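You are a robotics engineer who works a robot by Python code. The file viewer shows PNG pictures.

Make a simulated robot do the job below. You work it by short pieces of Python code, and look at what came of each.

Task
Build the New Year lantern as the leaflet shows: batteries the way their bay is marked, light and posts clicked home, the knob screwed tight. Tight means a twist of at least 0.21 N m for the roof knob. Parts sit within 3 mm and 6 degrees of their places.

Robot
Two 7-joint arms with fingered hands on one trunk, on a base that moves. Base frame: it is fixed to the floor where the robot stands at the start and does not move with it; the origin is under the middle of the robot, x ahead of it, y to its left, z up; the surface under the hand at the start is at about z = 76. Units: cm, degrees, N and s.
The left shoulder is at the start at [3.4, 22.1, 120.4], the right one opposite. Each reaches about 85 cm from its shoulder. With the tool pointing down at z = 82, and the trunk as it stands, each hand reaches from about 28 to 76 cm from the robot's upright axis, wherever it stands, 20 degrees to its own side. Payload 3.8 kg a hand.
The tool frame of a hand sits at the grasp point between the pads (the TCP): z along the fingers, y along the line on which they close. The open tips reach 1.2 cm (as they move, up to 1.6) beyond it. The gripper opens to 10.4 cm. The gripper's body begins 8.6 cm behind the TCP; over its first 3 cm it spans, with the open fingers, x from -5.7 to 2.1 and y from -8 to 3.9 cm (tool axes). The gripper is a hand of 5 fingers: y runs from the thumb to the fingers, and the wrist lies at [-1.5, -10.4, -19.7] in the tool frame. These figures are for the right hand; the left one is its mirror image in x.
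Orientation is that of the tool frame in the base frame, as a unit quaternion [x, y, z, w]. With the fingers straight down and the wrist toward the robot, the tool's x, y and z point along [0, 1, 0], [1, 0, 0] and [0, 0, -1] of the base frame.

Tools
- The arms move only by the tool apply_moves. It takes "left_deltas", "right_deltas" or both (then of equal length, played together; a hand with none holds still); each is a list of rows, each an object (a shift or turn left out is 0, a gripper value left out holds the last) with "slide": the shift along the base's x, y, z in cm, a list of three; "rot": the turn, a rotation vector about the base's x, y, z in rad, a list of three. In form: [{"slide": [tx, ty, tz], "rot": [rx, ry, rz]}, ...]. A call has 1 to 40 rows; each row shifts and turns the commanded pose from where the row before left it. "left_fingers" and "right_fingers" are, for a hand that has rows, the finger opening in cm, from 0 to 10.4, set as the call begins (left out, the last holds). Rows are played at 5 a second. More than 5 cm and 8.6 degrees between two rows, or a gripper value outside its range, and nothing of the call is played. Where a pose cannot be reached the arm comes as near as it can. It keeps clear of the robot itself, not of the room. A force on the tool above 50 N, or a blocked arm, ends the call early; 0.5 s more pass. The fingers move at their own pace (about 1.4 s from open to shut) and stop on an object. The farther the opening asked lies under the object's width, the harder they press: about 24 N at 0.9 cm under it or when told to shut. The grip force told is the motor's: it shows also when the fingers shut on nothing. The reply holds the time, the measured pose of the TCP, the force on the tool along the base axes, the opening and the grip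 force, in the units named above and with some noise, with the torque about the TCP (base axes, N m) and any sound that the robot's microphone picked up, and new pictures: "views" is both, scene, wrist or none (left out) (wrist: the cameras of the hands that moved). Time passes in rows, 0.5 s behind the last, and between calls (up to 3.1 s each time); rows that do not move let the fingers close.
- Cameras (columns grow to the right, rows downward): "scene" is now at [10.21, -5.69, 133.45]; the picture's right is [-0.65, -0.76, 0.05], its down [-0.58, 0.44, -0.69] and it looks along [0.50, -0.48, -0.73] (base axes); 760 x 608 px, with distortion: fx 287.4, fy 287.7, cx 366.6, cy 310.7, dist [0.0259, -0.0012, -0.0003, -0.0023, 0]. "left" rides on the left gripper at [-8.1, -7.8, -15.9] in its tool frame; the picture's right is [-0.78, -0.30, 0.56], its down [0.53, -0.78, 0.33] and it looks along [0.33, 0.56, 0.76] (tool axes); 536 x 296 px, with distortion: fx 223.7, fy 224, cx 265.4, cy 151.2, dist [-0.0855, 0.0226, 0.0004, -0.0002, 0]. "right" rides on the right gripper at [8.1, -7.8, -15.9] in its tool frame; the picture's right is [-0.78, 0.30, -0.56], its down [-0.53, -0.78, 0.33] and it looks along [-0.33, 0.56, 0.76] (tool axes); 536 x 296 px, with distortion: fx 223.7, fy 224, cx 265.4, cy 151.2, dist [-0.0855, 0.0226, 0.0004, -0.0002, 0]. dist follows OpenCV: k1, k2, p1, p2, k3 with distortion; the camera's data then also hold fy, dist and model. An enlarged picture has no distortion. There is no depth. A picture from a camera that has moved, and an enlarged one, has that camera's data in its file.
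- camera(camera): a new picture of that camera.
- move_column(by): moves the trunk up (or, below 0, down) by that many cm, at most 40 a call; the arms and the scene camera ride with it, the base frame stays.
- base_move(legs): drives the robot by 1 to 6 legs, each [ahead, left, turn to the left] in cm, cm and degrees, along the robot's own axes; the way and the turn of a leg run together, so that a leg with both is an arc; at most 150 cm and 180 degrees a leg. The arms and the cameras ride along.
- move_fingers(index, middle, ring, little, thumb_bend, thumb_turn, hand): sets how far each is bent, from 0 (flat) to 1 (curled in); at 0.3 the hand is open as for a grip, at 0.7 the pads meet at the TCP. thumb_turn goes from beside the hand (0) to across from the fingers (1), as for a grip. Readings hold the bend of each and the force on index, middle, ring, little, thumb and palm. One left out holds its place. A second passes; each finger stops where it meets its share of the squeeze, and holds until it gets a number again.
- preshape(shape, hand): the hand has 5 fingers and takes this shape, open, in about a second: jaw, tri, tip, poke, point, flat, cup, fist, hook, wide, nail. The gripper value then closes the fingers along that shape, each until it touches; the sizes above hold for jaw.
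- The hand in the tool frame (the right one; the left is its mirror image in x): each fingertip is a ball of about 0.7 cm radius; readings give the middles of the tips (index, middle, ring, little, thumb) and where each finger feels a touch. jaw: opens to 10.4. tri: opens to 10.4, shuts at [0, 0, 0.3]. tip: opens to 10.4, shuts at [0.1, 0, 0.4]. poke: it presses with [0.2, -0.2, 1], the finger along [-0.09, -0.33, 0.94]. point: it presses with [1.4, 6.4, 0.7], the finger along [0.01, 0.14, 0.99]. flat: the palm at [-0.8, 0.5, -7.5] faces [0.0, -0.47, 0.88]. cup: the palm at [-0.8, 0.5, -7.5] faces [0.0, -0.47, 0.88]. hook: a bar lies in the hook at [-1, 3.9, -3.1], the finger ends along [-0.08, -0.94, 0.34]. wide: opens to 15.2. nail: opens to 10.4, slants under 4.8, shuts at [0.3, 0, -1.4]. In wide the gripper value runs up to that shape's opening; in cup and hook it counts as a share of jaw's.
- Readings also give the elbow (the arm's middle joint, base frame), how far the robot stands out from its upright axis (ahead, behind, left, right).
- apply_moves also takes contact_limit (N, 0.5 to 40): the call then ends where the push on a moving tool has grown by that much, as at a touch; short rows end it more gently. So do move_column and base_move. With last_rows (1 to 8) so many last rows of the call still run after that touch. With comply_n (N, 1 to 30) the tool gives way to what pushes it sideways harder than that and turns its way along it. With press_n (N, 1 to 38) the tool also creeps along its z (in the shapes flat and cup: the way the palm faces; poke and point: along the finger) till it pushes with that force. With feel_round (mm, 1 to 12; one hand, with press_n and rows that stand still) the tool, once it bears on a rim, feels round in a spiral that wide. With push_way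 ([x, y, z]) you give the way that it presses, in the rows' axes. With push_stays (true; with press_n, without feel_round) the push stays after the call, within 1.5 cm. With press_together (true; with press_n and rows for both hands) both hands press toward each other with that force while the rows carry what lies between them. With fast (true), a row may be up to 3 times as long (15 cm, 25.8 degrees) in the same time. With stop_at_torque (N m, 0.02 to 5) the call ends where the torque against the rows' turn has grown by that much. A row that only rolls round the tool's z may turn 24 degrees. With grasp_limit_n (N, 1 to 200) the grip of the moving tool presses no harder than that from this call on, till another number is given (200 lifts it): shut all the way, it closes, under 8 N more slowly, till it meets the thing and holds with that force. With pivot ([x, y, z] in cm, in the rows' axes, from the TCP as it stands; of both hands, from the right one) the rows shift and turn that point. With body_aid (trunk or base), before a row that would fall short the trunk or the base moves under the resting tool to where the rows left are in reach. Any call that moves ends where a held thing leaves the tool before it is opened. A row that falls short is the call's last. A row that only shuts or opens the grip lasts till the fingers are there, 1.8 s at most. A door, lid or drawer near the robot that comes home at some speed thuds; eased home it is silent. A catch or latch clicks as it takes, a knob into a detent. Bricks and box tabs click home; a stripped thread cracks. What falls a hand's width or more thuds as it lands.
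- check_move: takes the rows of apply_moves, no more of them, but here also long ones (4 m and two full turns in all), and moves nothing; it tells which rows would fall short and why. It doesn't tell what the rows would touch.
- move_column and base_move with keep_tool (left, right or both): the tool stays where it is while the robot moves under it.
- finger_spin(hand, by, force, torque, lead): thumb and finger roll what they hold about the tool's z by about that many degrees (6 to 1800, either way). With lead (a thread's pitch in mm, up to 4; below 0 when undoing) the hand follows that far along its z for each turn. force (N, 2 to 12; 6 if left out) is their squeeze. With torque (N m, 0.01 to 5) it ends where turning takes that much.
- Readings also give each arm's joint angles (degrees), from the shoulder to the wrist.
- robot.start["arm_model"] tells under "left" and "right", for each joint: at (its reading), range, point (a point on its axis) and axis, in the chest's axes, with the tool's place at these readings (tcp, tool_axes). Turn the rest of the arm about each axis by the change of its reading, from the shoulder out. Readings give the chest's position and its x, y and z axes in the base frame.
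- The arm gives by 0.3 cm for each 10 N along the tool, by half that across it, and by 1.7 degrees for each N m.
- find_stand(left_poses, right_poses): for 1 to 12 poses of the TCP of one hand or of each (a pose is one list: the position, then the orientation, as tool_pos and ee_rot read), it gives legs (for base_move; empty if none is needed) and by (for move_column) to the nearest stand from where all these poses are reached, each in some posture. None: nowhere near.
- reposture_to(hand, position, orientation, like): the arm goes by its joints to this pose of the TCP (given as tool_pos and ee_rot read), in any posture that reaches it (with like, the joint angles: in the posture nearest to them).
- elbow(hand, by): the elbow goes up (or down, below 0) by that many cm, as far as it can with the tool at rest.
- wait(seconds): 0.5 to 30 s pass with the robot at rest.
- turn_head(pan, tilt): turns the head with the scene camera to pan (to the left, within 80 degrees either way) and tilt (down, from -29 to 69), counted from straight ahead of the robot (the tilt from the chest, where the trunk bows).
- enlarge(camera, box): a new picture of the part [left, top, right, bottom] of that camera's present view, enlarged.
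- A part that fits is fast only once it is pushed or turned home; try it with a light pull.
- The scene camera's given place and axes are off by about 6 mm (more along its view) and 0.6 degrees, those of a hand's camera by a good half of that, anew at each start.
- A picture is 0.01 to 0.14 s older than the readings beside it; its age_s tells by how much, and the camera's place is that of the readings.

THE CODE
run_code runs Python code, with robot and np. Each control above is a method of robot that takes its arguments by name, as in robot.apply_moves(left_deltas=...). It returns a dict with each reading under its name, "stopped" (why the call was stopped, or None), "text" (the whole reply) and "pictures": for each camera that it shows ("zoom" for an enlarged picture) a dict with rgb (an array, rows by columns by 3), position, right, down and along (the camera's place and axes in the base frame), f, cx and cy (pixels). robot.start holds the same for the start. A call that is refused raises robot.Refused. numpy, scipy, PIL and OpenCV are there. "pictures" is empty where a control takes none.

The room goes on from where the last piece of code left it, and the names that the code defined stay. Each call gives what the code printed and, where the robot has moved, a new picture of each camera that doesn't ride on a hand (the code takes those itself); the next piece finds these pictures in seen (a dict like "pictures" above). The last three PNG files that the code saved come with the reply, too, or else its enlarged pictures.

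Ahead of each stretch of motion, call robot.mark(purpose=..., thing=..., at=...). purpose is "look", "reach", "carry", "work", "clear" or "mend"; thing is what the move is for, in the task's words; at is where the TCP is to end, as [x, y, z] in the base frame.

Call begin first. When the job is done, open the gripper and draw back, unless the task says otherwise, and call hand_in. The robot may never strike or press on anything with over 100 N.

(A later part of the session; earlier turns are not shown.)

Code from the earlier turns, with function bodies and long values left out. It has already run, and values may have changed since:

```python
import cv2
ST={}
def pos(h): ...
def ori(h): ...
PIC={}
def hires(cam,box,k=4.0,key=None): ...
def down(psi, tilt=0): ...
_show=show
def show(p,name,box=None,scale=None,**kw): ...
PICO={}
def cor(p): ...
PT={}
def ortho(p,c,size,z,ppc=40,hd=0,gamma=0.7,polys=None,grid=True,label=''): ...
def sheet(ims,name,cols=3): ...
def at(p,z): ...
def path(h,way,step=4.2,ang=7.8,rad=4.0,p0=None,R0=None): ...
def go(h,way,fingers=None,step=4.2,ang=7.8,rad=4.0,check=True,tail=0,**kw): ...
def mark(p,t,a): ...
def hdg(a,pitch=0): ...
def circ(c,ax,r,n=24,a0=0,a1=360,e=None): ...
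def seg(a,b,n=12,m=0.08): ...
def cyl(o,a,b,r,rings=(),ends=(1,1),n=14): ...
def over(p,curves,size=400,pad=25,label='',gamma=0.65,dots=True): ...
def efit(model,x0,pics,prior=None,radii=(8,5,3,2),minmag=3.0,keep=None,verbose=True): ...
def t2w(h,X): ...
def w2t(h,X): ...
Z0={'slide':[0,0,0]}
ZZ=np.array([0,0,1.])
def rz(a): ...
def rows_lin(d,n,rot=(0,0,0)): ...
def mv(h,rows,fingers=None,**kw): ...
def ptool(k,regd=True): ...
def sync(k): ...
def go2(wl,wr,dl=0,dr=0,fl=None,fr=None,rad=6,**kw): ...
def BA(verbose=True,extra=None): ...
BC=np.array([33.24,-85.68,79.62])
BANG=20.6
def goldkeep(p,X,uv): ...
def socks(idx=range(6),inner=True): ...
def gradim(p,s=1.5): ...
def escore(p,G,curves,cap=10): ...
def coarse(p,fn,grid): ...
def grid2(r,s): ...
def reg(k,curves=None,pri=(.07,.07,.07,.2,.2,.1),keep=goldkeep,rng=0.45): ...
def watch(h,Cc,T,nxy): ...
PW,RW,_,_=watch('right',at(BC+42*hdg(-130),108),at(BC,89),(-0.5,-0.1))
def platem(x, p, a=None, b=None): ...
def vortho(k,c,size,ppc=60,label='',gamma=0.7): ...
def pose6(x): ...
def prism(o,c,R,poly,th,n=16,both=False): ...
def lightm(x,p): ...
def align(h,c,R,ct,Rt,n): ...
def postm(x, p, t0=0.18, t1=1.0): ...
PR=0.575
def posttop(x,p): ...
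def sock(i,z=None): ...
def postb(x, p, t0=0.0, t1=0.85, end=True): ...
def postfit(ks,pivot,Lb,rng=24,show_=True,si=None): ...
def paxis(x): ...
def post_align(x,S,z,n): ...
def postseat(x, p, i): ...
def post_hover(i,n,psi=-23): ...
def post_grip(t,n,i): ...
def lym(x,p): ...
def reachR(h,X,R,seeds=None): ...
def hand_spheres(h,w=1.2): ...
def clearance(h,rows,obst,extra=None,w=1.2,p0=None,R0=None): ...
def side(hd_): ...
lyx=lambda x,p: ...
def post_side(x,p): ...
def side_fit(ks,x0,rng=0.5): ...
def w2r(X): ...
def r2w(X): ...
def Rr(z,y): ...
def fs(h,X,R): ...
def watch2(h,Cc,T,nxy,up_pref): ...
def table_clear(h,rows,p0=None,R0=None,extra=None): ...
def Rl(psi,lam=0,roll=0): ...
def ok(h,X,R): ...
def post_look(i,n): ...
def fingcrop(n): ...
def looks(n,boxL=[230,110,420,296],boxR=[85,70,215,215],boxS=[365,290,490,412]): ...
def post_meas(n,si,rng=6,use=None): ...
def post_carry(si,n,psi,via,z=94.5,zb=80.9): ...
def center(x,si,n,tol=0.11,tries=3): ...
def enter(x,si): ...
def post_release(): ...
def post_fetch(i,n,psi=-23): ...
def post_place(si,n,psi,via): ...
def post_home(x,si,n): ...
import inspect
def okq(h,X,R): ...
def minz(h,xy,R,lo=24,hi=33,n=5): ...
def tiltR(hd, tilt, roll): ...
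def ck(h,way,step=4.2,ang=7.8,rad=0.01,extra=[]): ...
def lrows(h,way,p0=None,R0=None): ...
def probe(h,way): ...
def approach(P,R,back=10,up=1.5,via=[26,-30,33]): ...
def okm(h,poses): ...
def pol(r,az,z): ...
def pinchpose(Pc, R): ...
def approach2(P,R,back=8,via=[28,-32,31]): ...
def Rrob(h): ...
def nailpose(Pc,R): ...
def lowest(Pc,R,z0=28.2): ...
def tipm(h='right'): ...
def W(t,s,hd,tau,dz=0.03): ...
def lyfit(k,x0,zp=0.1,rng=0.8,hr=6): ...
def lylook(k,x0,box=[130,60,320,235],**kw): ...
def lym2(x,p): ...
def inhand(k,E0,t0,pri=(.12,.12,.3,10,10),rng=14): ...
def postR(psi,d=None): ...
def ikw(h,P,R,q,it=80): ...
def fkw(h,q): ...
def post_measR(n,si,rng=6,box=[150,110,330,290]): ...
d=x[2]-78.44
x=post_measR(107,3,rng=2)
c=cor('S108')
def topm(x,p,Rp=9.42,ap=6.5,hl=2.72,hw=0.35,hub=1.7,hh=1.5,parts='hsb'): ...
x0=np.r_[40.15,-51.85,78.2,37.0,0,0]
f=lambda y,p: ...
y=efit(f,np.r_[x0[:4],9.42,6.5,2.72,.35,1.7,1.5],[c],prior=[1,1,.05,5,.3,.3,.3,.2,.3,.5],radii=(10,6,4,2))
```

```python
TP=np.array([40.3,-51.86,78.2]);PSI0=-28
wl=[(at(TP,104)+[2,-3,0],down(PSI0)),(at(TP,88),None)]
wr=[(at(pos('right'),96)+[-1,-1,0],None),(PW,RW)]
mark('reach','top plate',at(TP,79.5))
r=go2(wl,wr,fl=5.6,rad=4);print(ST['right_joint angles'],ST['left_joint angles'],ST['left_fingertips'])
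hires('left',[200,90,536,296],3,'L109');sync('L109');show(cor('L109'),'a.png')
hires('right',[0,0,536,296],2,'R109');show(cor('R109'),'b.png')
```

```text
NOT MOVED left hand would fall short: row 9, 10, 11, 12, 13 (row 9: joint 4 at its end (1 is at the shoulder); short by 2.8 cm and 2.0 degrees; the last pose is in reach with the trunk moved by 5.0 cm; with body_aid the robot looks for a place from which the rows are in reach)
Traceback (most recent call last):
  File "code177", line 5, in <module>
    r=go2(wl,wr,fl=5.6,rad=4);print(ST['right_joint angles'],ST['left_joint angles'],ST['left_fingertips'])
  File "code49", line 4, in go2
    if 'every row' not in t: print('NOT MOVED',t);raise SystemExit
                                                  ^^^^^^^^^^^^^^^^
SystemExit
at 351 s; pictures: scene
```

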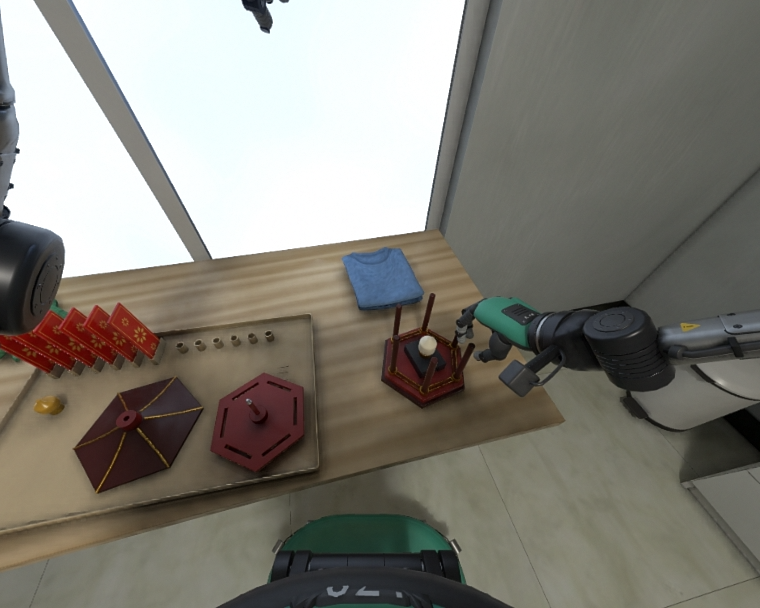

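```python
print(pos('left'),pos('right'),ST['time'])
for ps in (-70,-85,-100,-116,-125):
    w=[(at(TP,103)+[7,-7,0],down(ps)),(at(TP,89),None),(at(TP,79.4),None),(at(TP,86),None),(at(TP,97)+[1,-12,0],None),(at(BC,96),down(ps-16.4)),(at(BC,92.5),None)]
    print(ps,robot.check_move(left_deltas=lrows('left',w))['text'].split('\n')[0][:170])
wr=[(at(pos('right'),96)+[-1,-1,0],None),(PW,RW)]
print(robot.check_move(right_deltas=path('right',wr))['text'].split('\n')[0][:200])
```

```text
[ 55.63 -73.34 130.01] [ 25.87 -87.91  91.4 ] 350.7
-70 every row is in reach
-85 every row is in reach
-100 every row is in reach
-116 every row is in reach
-125 every row is in reach
every row is in reach
at 351 s; pictures: scene
```

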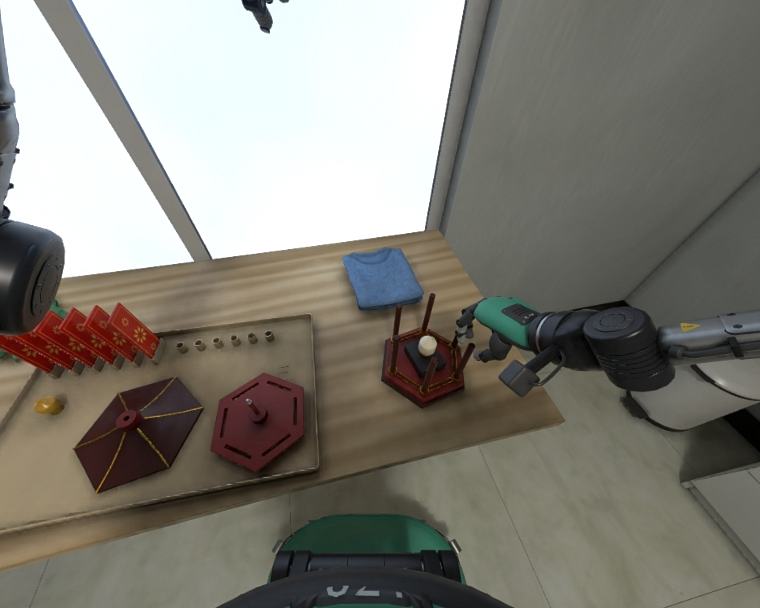

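```python
PSI0=-112
wl=[(at(TP,101)+[4,-4,0],down(PSI0)),(at(TP,92),None),(at(TP,88),None)]
mark('reach','top plate',at(TP,79.5))
r=go2(wl,wr,fl=5.6,rad=4);print(ST['right_joint angles'],ST['left_joint angles'],ST['left_fingertips'],ST['left_elbow'])
hires('left',[200,90,536,296],3,'L109');sync('L109');show(cor('L109'),'a.png')
hires('right',[0,0,536,296],2,'R109');show(cor('R109'),'b.png')
```

```text
t 354.6 left pos [ 40.42 -52.23  87.98] psi -111.8 z [ 0.01  0.   -1.  ] F [-0.3, -0.4, 0.0] T [-0.01, -0.01, 0.02] w 5.31 gf 0.1 ff [0.0, 0.0, 0.1, 0.0, 0.0, 0.1] | stopped: None
t 354.6 right pos [  23.05 -112.82   99.56] psi 34.5 z [ 0.41  0.48 -0.77] F [0.3, 0.1, 0.6] T [0.02, 0.01, 0.01] w 2.77 gf 0.1 ff [0.0, 0.0, 0.0, 0.0, 0.1, 0.1] | stopped: None
[53.2, 53.3, -25.4, 41.6, -51.1, 99.6, 95.1] [-2.4, 47.9, -1.5, 126.8, 77.7, -81.9, -49.1] [[-0.92, 3.4, 0.35], [0.84, 3.55, 0.38], [2.5, -0.71, -5.47], [3.66, -0.84, -6.1], [-0.04, -3.54, 0.26]] [27.78, -16.38, 100.36]
a.png box [0, 0, 1097, 675] scale 1.094
b.png box [0, 0, 1170, 641] scale 1.026
at 355 s; pictures: scene, a.png, b.png
```

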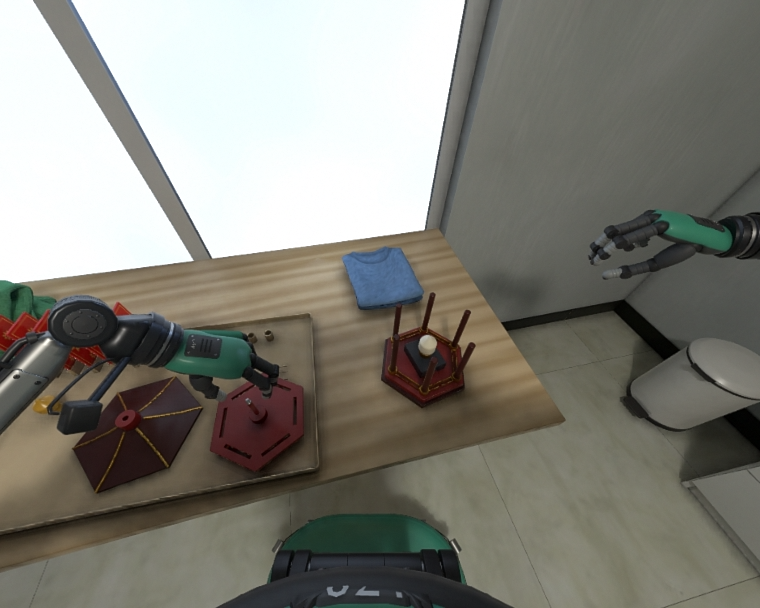

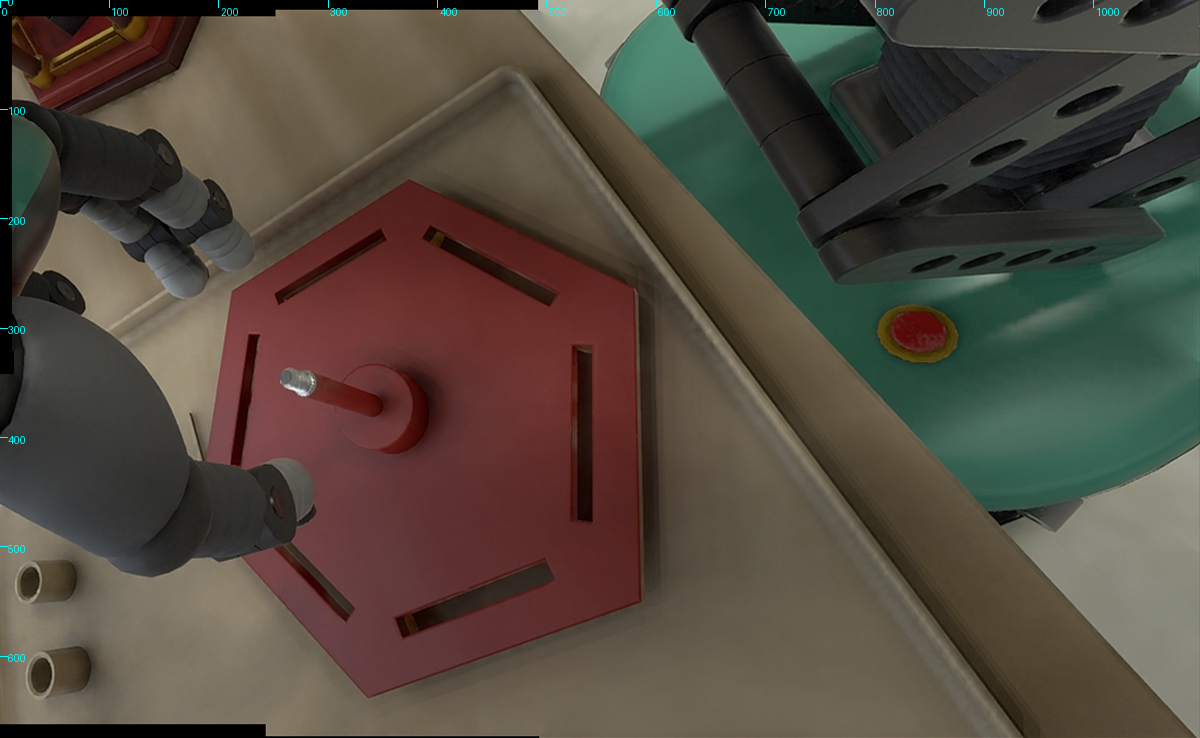

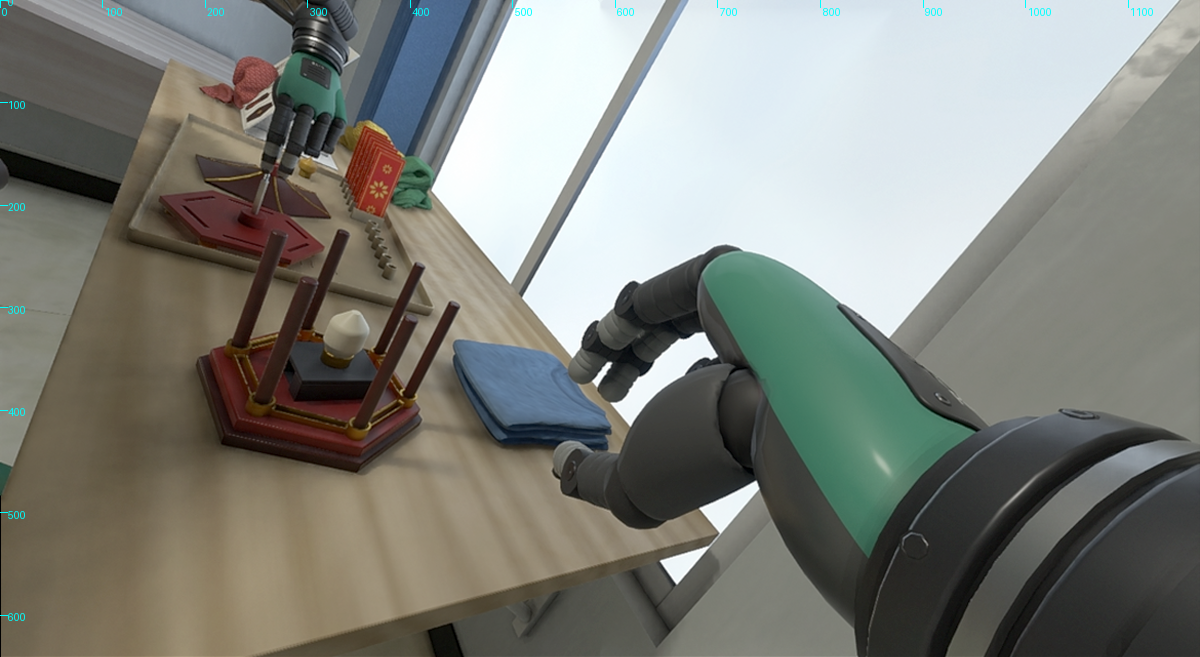

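```python
c=cor('L109')
f=lambda y,p:topm(np.r_[y[:4],0,0],p,y[4],6.49,2.73,0.32,y[5],y[6])
x0=np.r_[TP,37.0,9.32,1.58,1.55]
g=coarse(c,lambda g:f(x0+np.r_[g,0,0,0,0,0],c),grid2(0.7,0.06))
y=efit(f,x0+np.r_[g,0,0,0,0,0],[c],prior=[1,1,.5,5,.05,.1,.2],radii=(6,4,2));over(c,f(y,c),800).save('a.png')
print('hub top in tool',w2t('left',y[:3]+ZZ*y[6]),pos('left'))
hires('right',[85,60,235,225],6,'R110');reg('R110',pri=(.15,.15,.15,.4,.4,.2),rng=0.8)
hires('scene',[365,280,490,412],6,'S110');reg('S110',pri=(.15,.15,.15,.4,.4,.1),rng=0.6)
ps=[cor('R110'),cor('S110')];TOPS=[]
for i in range(6):
    mod=lambda x,p:cyl(p['position'],sock(i)+(x-sock(i))*0.35,x-[0,0,0.15],PR,ends=(0,0),n=12)+[circ(x,ZZ,0.46,18,0,340)]
    t=efit(mod,at(sock(i),91.0),ps,prior=[.5,.5,.3],radii=(6,4,2),verbose=False);TOPS.append(t);print(i,t-at(sock(i),91))
sheet([over(p,[circ(t,ZZ,0.46,18,0,340) for t in TOPS]+socks(),750) for p in ps],'b.png',2)
```

```text
fit 40.27 -51.73 78.32 37.05 9.32 1.48 1.65 | sd 0.01 0.01 0.04 0.11 0.02 0.02 0.06 | med px 0.32 n 261
hub top in tool [-0.3  -0.2   8.02] [ 40.42 -52.04  87.99]
R110 reg fit 0.01 -0.16 0.07 0.21 -0.01 -0.02 | sd 0.10 0.10 0.08 0.08 0.08 0.09 | med px 0.26 n 127
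S110 reg fit 0.06 0.05 0.06 0.14 -0.07 -0.05 | sd 0.11 0.12 0.07 0.12 0.11 0.08 | med px 0.20 n 125
0 [ 0.02 -0.02 -0.05]
1 [ 0.03  0.01 -0.06]
2 [ 0.04  0.   -0.09]
3 [-0.   -0.03 -0.03]
4 [ 0.   -0.03 -0.04]
5 [ 0.02 -0.02 -0.06]
at 355 s; pictures: a.png, b.png
```

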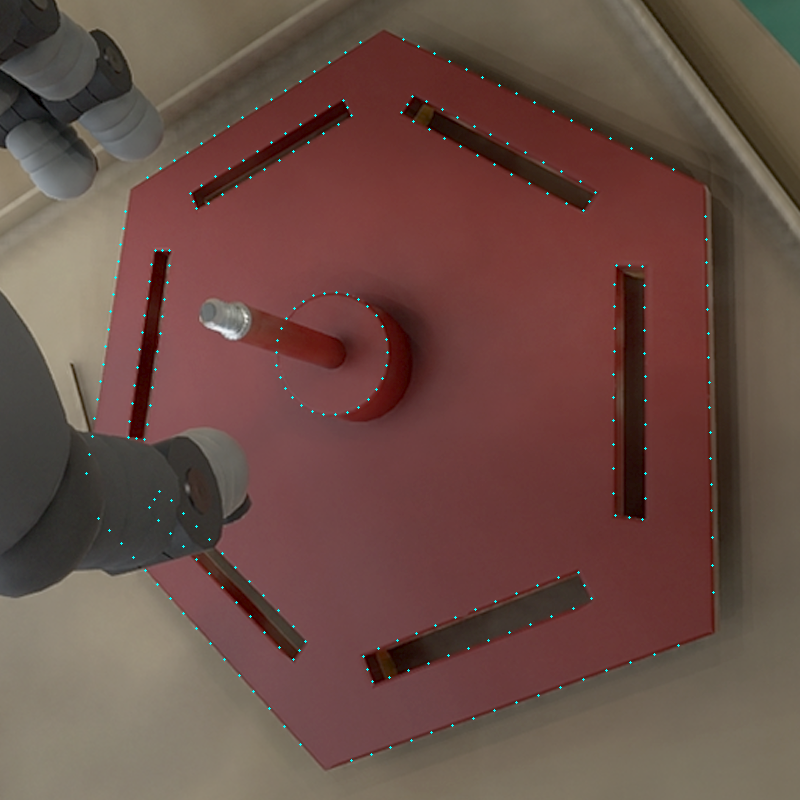

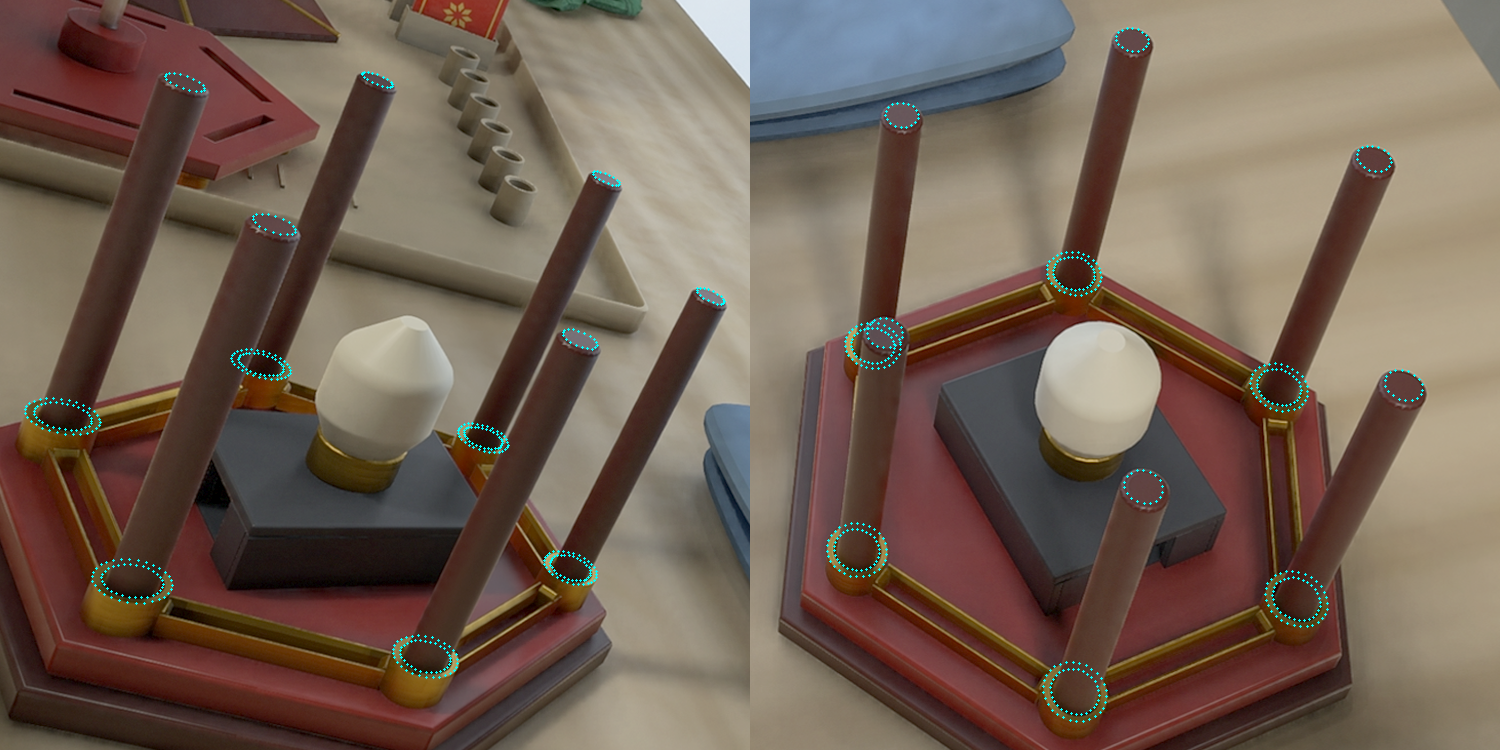

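```python
t=w2t('left',y[:3]);d=ori('left').apply([t[0],t[1]+0.08,t[2]-1.45]);print(d)
r=mv('left',rows_lin(d*[0.6,0.6,0.45],2)+rows_lin(d*[0.4,0.4,0.42],3))
r=mv('left',rows_lin(d*[0,0,0.13],2)+[Z0],contact_limit=3)
hires('left',[150,40,470,296],3,'L111');sync('L111');c=cor('L111')
def keepred(p,X,uv):
    if '_red' not in p:
        im=p['rgb'].astype(float);g=((im[...,0]>1.35*im[...,1])&(im[...,0]>25)).astype(np.uint8);p['_red']=cv2.dilate(g,np.ones((7,7),np.uint8))
    h,w=p['_red'].shape;return p['_red'][np.clip(uv[:,1].astype(int),0,h-1),np.clip(uv[:,0].astype(int),0,w-1)].astype(float)
f2=lambda y,p:topm(np.r_[y[:4],0,0],p,9.32,6.49,2.73,0.32,1.5,1.62)
g=coarse(c,lambda g:f2(y[:4]+np.r_[g,0,0],c),grid2(0.5,0.05))
y2=efit(f2,y[:4]+np.r_[g,0,0],[c],prior=[1,1,.5,5],radii=(6,4,2),keep=keepred);over(c,f2(y2,c),900).save('a.png');print('plate in tool',w2t('left',y2[:3]))
```

```text
[-0.19  0.24 -8.22]
t 355.9 left pos [ 40.23 -51.72  80.89] psi -111.8 z [ 0.01  0.   -1.  ] F [0.4, -0.9, 0.5] T [-0.03, -0.01, -0.02] w 5.31 gf 0.0 ff [0.1, 0.0, 0.1, 0.1, 0.0, 0.0] | stopped: None
t 356.7 left pos [ 40.25 -51.66  79.85] psi -111.8 z [ 0.01  0.   -1.  ] F [0.1, 0.1, -1.0] T [0.04, 0.02, -0.05] w 5.31 gf 0.1 ff [0.0, 0.0, 0.0, 0.0, 0.0, 0.1] | stopped: None
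fit 40.25 -51.79 78.31 37.12 | sd 0.01 0.01 0.02 0.10 | med px 0.27 n 209
plate in tool [0.04 0.1  1.58]
at 357 s; pictures: scene, a.png
```

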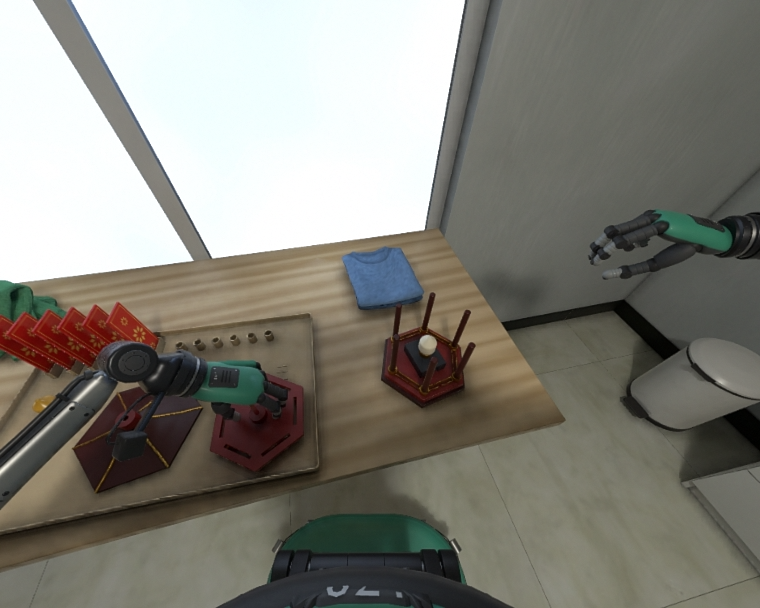

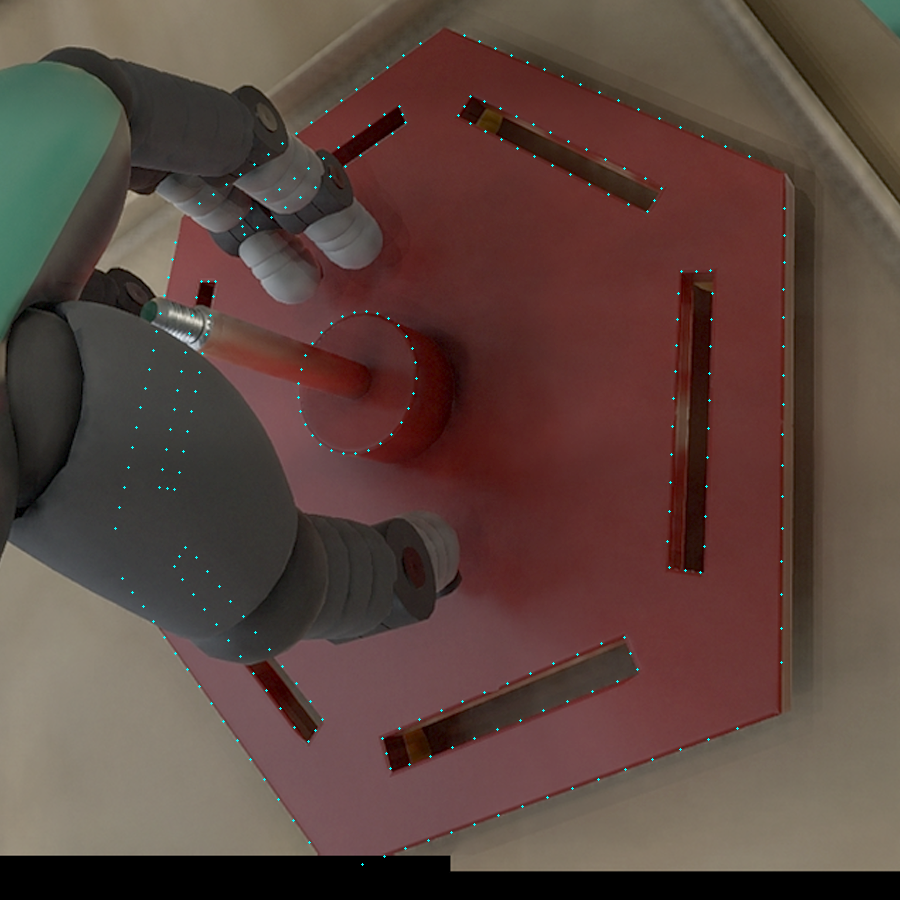

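```python
r=mv('left',rows_lin(ori('left').apply([0.03,0.15,0.22]),2),contact_limit=3)
r=mv('left',[Z0]*5,fingers=1.9,grasp_limit_n=16);print(ST['left_touch'],ST['left_fingertips'])
mark('carry','top plate',at(BC,93.2))
r=mv('left',rows_lin([0,0,2.5],3)+[Z0]*2);print(ST['left_touch'],ST.get('left_mean force'))
def plate_meas(n,x0,cams='L',rng=0.5,prior=(1,1,.5,5,4,4)):
    ps=[]
    if 'R' in cams: hires('right',[85,40,245,225],6,'R%s'%n);reg('R%s'%n,pri=(.15,.2,.15,.4,.4,.2),rng=0.6);ps.append(cor('R%s'%n))
    if 'S' in cams: hires('scene',[365,260,500,412],6,'S%s'%n);reg('S%s'%n,pri=(.1,.1,.1,.3,.3,.1),rng=0.4);ps.append(cor('S%s'%n))
    if 'L' in cams: hires('left',[150,40,470,296],3,'L%s'%n);sync('L%s'%n);ps.append(cor('L%s'%n))
    f=lambda y,p:topm(y,p,9.32,6.49,2.73,0.32,1.5,1.62,parts='hs')
    Gs=[gradim(p) for p in ps]
    x=max([x0+np.r_[g,0,a,0,0] for g in grid2(rng,0.1) for a in(-2,0,2)],key=lambda y:sum(escore(p,G,f(y,p)) for p,G in zip(ps,Gs)))
    x=efit(f,x,ps,prior=prior,radii=(8,5,3,2),keep=keepred);sheet([over(p,f(x,p),750) for p in ps],'a.png',2);return x
x=plate_meas(112,np.r_[t2w('left',[0,-0.05,1.38]),37.1,0,0]);c_,R_=pose6(x);PH=(w2t('left',c_),ori('left').inv()*R_);print('in tool',PH[0])
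```

```text
t 357.4 left pos [ 40.08 -51.9   79.66] psi -111.8 z [ 0.01  0.   -1.  ] F [-0.5, 0.5, 0.6] T [0.01, -0.02, 0.03] w 5.31 gf 0.1 ff [0.0, 0.0, 0.0, 0.1, 0.0, 0.0] | stopped: None
t 359.7 left pos [ 40.18 -51.84  79.58] psi -111.8 z [ 0.01  0.   -1.  ] F [-0.3, 0.0, 0.4] T [-0.03, -0.03, -0.01] w 2.36 gf 12.2 ff [6.2, 5.1, 0.1, 0.0, 10.8, 0.1] | stopped: None
[[-0.76, 1.28, 0.43], [0.72, 1.38, 0.29], None, None, [0.14, -1.4, 0.26]] [[-0.94, 1.63, 0.35], [0.86, 1.92, 0.36], [2.51, -0.45, -6.51], [3.67, -0.64, -6.97], [0.01, -1.99, 0.28]]
t 360.9 left pos [ 40.29 -51.96  82.1 ] psi -111.8 z [ 0.01  0.   -1.  ] F [0.2, 0.3, -0.9] T [0.0, -0.01, 0.01] w 2.32 gf 11.4 ff [6.1, 4.7, 0.0, 0.0, 10.3, 0.1] | stopped: None
[[-0.71, 1.32, 0.44], [0.72, 1.34, 0.25], None, None, [0.09, -1.4, 0.26]] [0.04, 0.15, -0.69]
fit 40.41 -51.97 80.72 35.34 0.23 0.26 | sd 0.01 0.01 0.02 0.10 0.19 0.16 | med px 0.26 n 192
in tool [0.09 0.02 1.27]
at 361 s; pictures: scene, a.png
```

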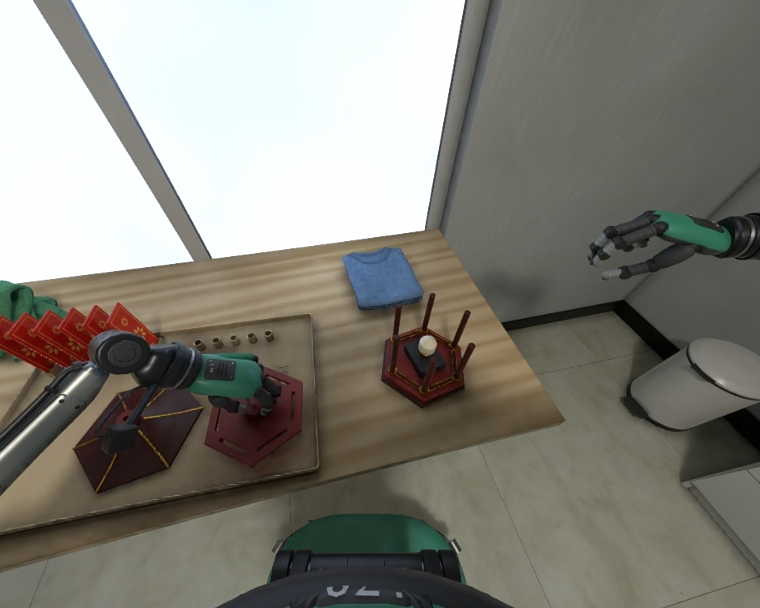

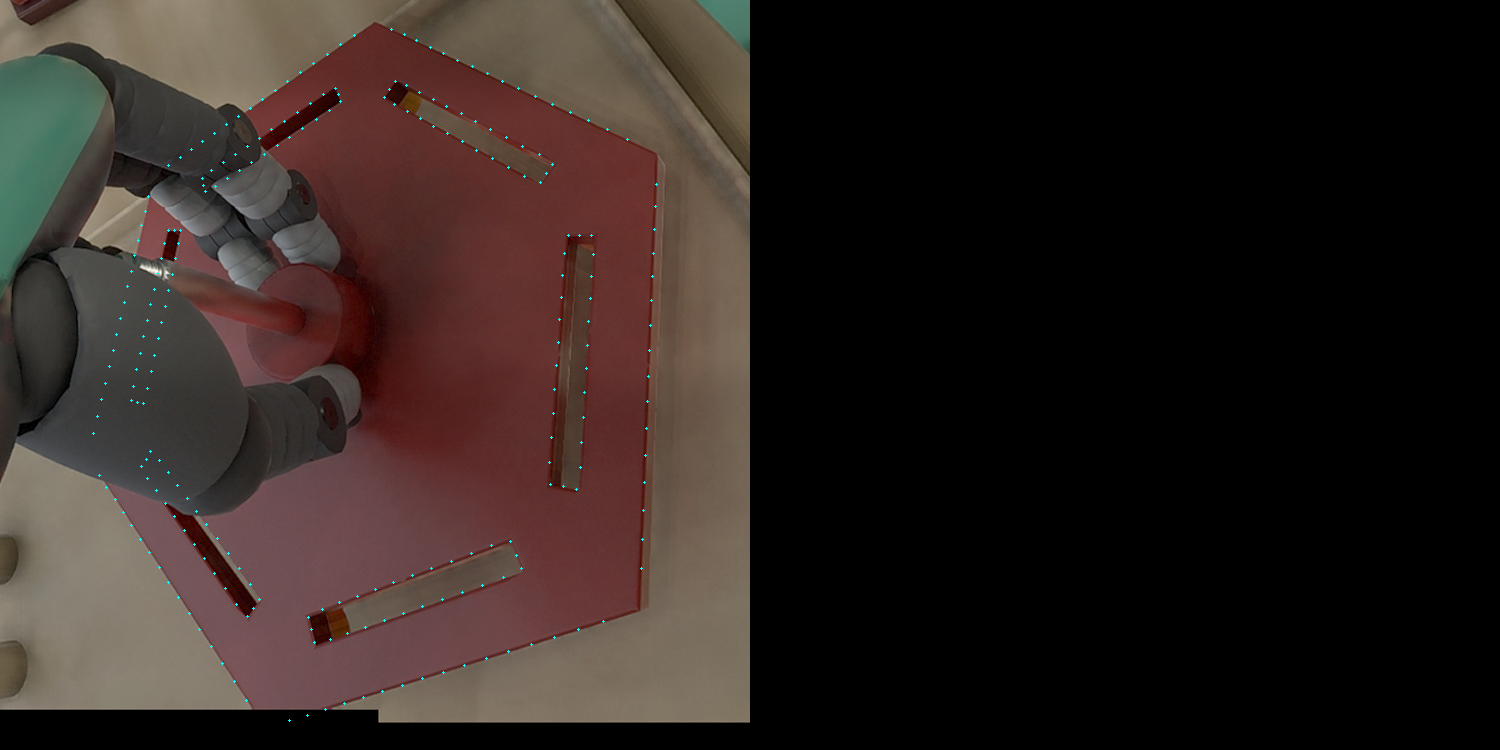

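```python
def tcp_pose(H,c,R): Rt=R*H[1].inv();return np.array(c)-Rt.apply(H[0]),Rt
Pt,Rt=tcp_pose(PH,at(BC,93.45),rz(BANG))
way=[(at(TP,90)+[0.5,-1,0],None),(at(TP,97)+[1,-10,0],None),(at(Pt,96.5),Rt),(Pt,None)]
r=go('left',way,step=3.2,ang=6,rad=4,tail=2);print(ST['left_touch'])
x=plate_meas(113,np.r_[at(BC,93.45),BANG,0,0],cams='RS');print('off',x[:2]-BC[:2],x[2],x[3]-BANG,x[4:])
```

```text
t 365.2 left pos [ 32.94 -85.49  94.77] psi -126.8 z [ 0.01 -0.   -1.  ] F [0.0, 0.0, -1.5] T [-0.01, 0.01, 0.01] w 2.31 gf 11.0 ff [5.4, 5.3, 0.0, 0.0, 9.4, 0.0] | stopped: None
[[-0.62, 1.26, 0.4], [0.62, 1.42, 0.27], None, None, [0.08, -1.45, 0.25]]
R113 reg fit -0.01 -0.20 0.08 0.19 -0.00 -0.03 | sd 0.10 0.10 0.08 0.08 0.08 0.09 | med px 0.25 n 131
S113 reg fit 0.03 0.02 0.02 0.11 -0.00 -0.05 | sd 0.09 0.09 0.08 0.10 0.10 0.08 | med px 0.25 n 65
fit 33.15 -85.56 93.40 19.91 -0.65 -0.39 | sd 0.01 0.01 0.01 0.09 0.06 0.07 | med px 0.48 n 413
off [-0.09  0.12] 93.39657077957169 -0.6858147435298747 [-0.65 -0.39]
at 365 s; pictures: scene, a.png
```

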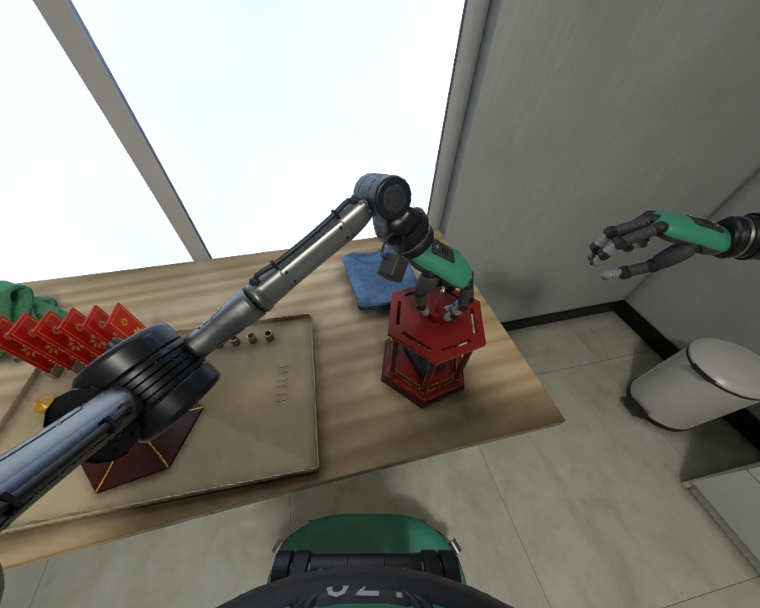

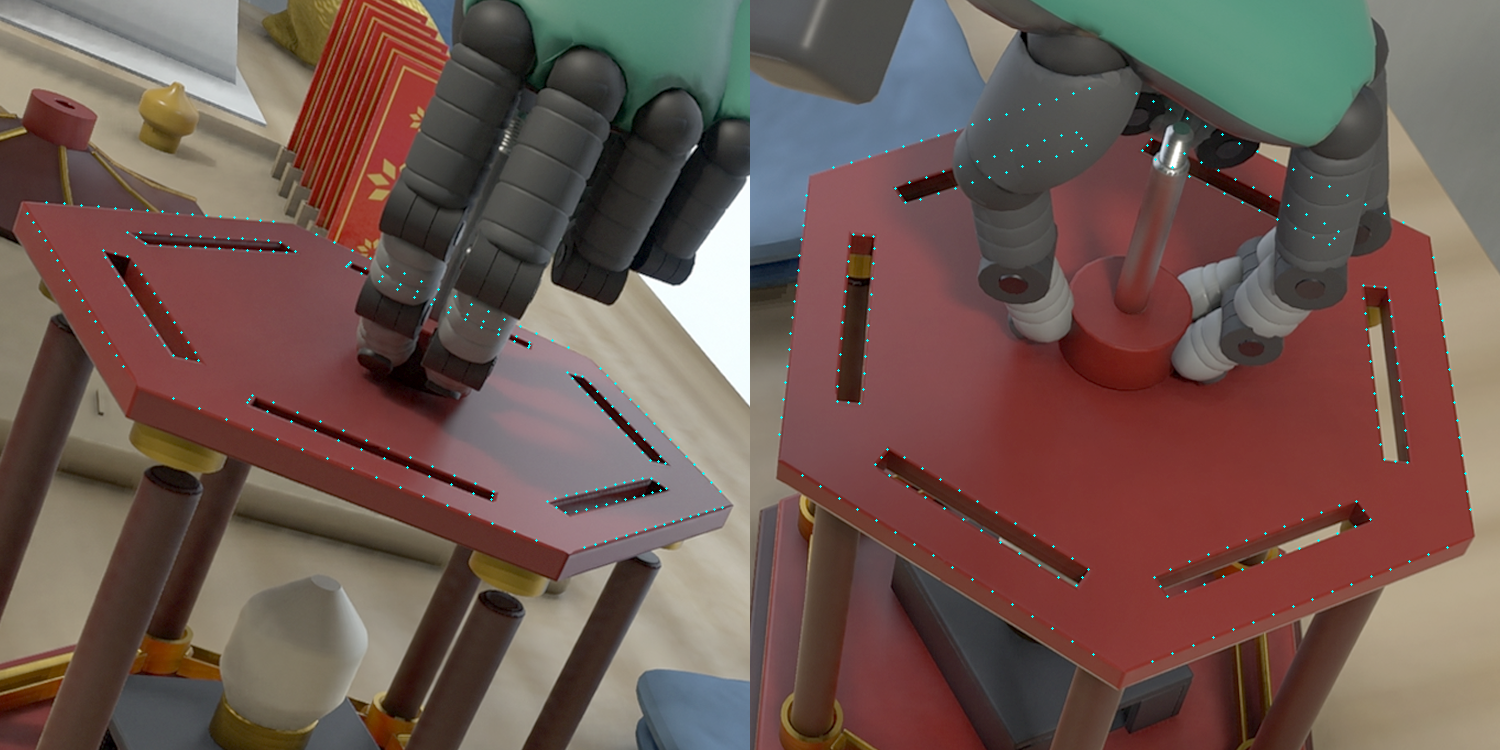

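```python
SREG=PICO['S110'].copy()
def lookRS(n,boxR=[85,40,245,225],boxS=[365,260,500,412],cams='RS'):
    ps=[]
    if 'R' in cams: hires('right',boxR,6,'R%s'%n);reg('R%s'%n,pri=(.15,.2,.15,.4,.4,.2),rng=0.6);ps.append(cor('R%s'%n))
    if 'S' in cams: hires('scene',boxS,6,'S%s'%n);PICO['S%s'%n]=SREG.copy();ps.append(cor('S%s'%n))
    return ps
fT=lambda y,p:topm(y,p,9.32,6.49,2.73,0.32,1.5,1.62,parts='hs')
def plate_fit(ps,x0,rng=0.4):
    Gs=[gradim(p) for p in ps]
    x=max([x0+np.r_[g,dz,0,0,0] for g in grid2(rng,0.1) for dz in(-.3,-.15,0,.15,.3)],key=lambda y:sum(escore(p,G,fT(y,p)) for p,G in zip(ps,Gs)))
    x=efit(fT,x,ps,prior=(1,1,.5,5,4,4),radii=(8,5,3,2),keep=keepred);sheet([over(p,fT(x,p)+socks(),750) for p in ps],'a.png',2)
    print('off',x[:2]-BCT[:2],'z %.2f yaw %.2f'%(x[2],x[3]-BANG),x[4:]);return x
BCT=at(BC,0)+[0.02,-0.015,0]
PICO['S113']=SREG.copy();x=plate_fit([cor('R113'),cor('S113')],x)
c_,R_=pose6(x)
r=mv('left',align('left',c_,R_,at(BCT,93.02),rz(BANG),3)+[Z0]*2)
x=plate_fit(lookRS(114),np.r_[at(BCT,93.02),BANG,0,0])
```

```text
fit 33.17 -85.57 93.40 19.93 -0.59 -0.34 | sd 0.01 0.01 0.01 0.10 0.06 0.07 | med px 0.50 n 414
off [-0.09  0.13] z 93.40 yaw -0.67 [-0.59 -0.34]
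t 366.3 left pos [ 33.21 -85.72  94.67] psi -126.0 z [-0.    0.01 -1.  ] F [-0.3, -0.4, -0.7] T [-0.01, 0.0, 0.03] w 2.31 gf 10.9 ff [5.4, 5.4, 0.0, 0.0, 9.5, 0.0] | stopped: None
R114 reg fit -0.01 -0.21 0.08 0.19 -0.01 -0.04 | sd 0.09 0.10 0.08 0.08 0.08 0.09 | med px 0.25 n 133
fit 33.31 -85.81 93.17 20.92 0.18 0.23 | sd 0.01 0.01 0.01 0.10 0.06 0.07 | med px 0.47 n 413
off [ 0.05 -0.11] z 93.17 yaw 0.32 [0.18 0.23]
at 366 s; pictures: scene, a.png
```

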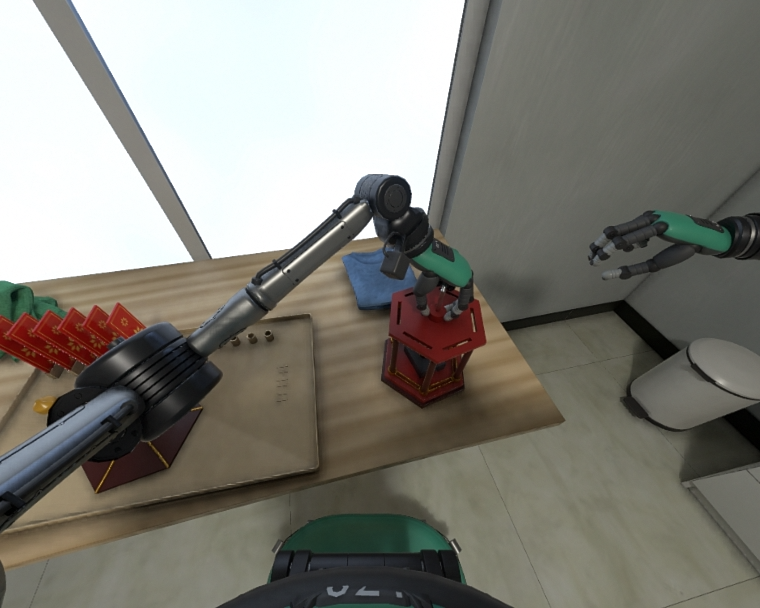

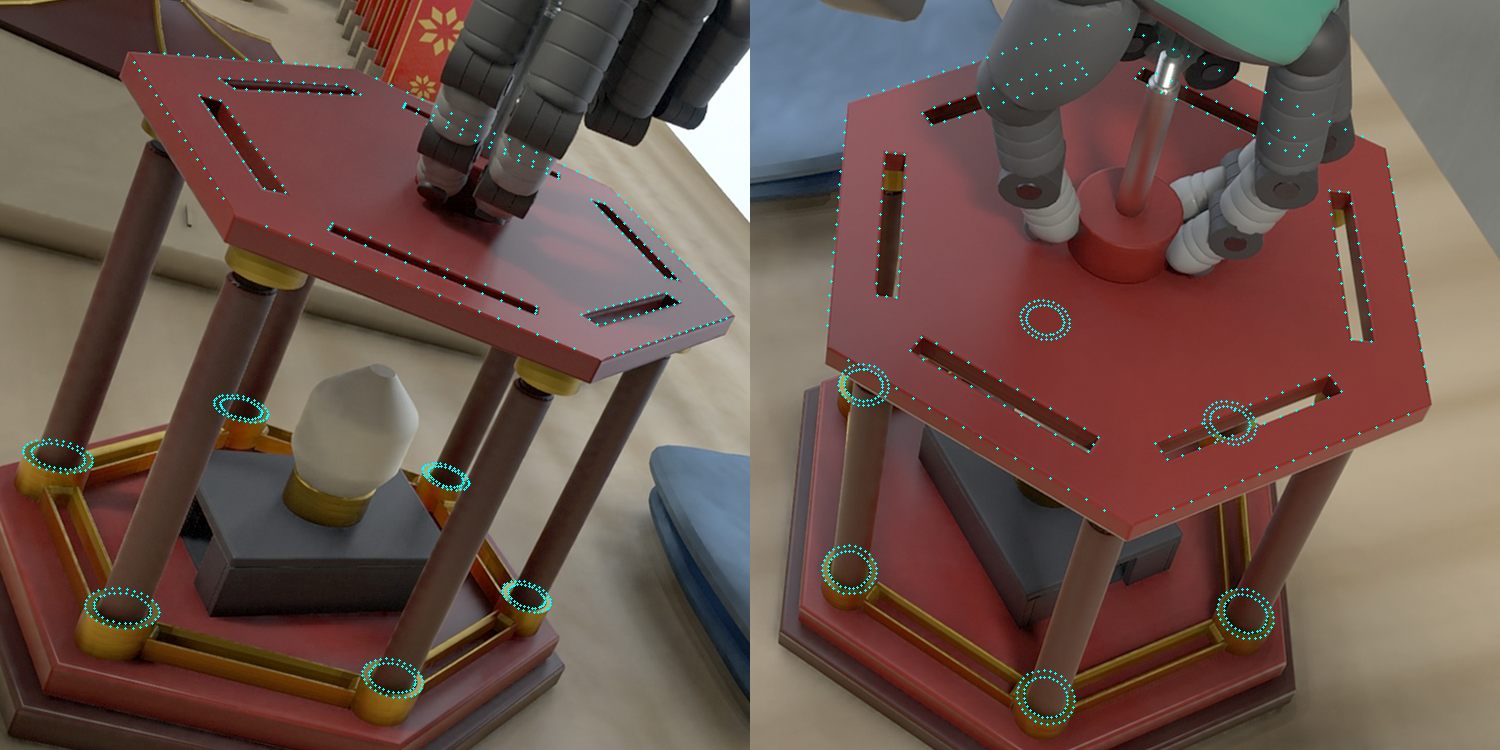

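```python
r=mv('left',rows_lin([-0.03,0.07,-0.22],2,np.radians([-0.1,-0.15,-0.2]))+rows_lin([0,0,-0.5],5)+rows_lin([0,0,-0.8],5),contact_limit=3)
print(ST['left_touch'])
x=plate_fit(lookRS(115),np.r_[at(BCT,pos('left')[2]-1.4),BANG,0,0])
```

```text
t 369.5 left pos [ 33.15 -85.71  93.11] psi -126.4 z [-0.  0. -1.] F [-0.2, 1.0, -1.0] T [-0.03, -0.04, -0.04] w 2.33 gf 10.9 ff [5.4, 4.8, 0.1, 0.0, 9.1, 0.0] | stopped: stopped in row 12 (left hand): the force on the tool changed by as much as was asked; the commanded pose now lies on the row's line, as far along as the tool got
   > stopped in row 12 (left hand): the force on the tool changed by as much as was asked; the commanded pose now lies on the row's line, as far along as the tool got
[[-0.58, 1.28, 0.4], [0.73, 1.39, 0.27], None, None, [0.12, -1.37, 0.37]]
R115 reg fit -0.01 -0.22 0.08 0.18 -0.00 -0.04 | sd 0.09 0.10 0.08 0.08 0.08 0.09 | med px 0.26 n 130
fit 33.32 -85.73 91.74 20.52 -0.06 0.09 | sd 0.01 0.01 0.01 0.09 0.06 0.07 | med px 0.54 n 414
off [ 0.06 -0.04] z 91.74 yaw -0.08 [-0.06  0.09]
at 370 s; pictures: scene, a.png
```

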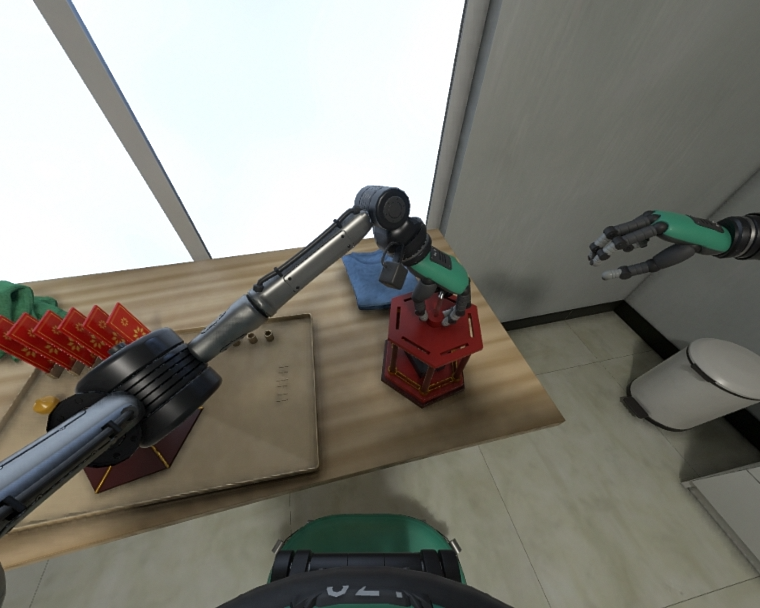

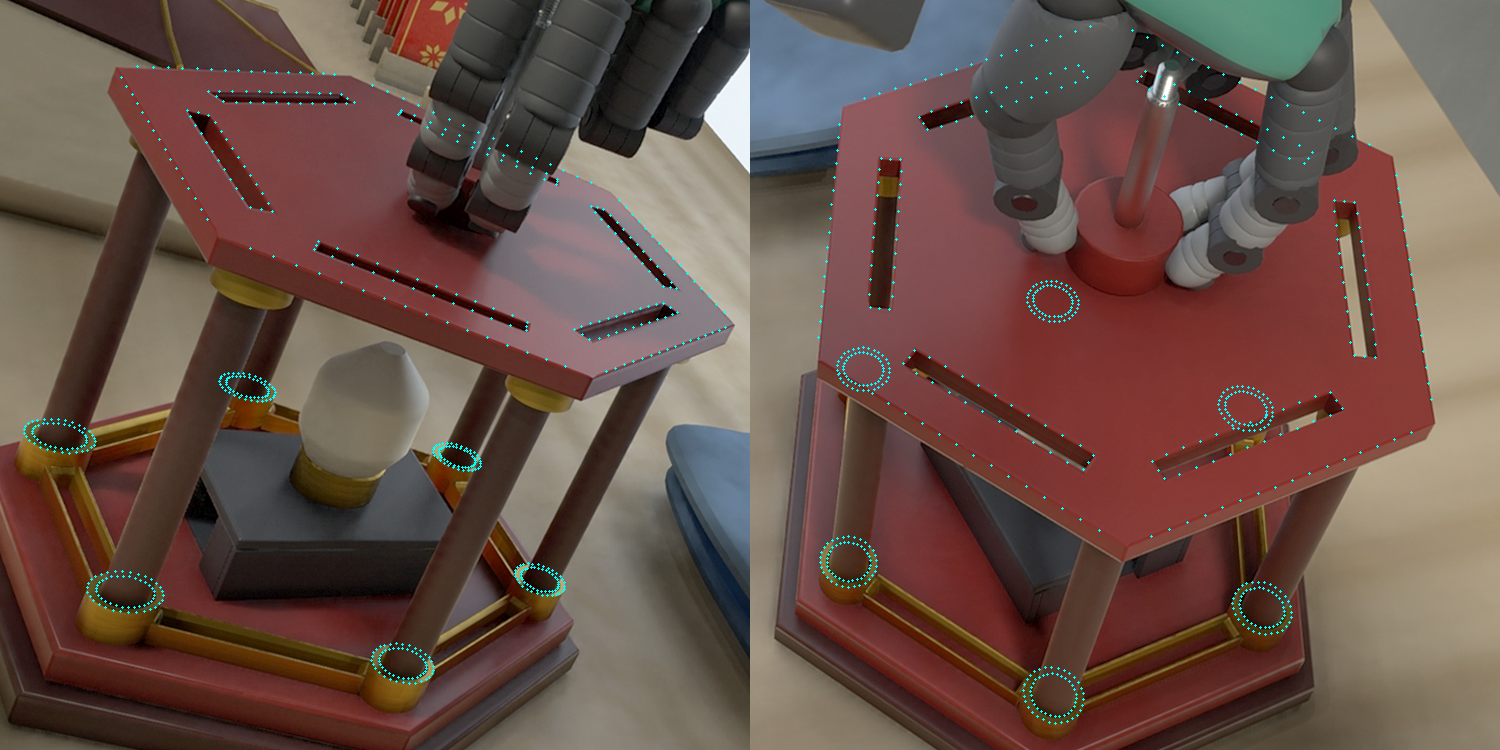

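```python
mark('work','top plate',pos('left')-[0,0,0.3])
r=mv('left',rows_lin([0,0,-0.9],6)+[Z0],contact_limit=14);print(ST['left_touch'])
x=plate_fit(lookRS(116),x,rng=0.2)
```

```text
t 371.2 left pos [ 33.15 -85.71  92.92] psi -126.5 z [ 0. -0. -1.] F [0.4, 1.8, 12.6] T [0.04, -0.03, -0.02] w 2.44 gf 13.9 ff [8.3, 5.3, 0.0, 0.0, 15.8, 0.0] | stopped: None
[[-0.61, 1.19, 0.41], [0.73, 1.41, 0.32], None, None, [-0.01, -1.49, 0.27]]
R116 reg fit -0.02 -0.22 0.02 0.22 0.07 -0.03 | sd 0.10 0.10 0.08 0.08 0.08 0.09 | med px 0.28 n 128
fit 33.30 -85.74 91.73 20.52 -0.10 0.06 | sd 0.01 0.01 0.01 0.10 0.06 0.07 | med px 0.50 n 415
off [ 0.04 -0.04] z 91.73 yaw -0.08 [-0.1   0.06]
at 371 s; pictures: scene, a.png
```

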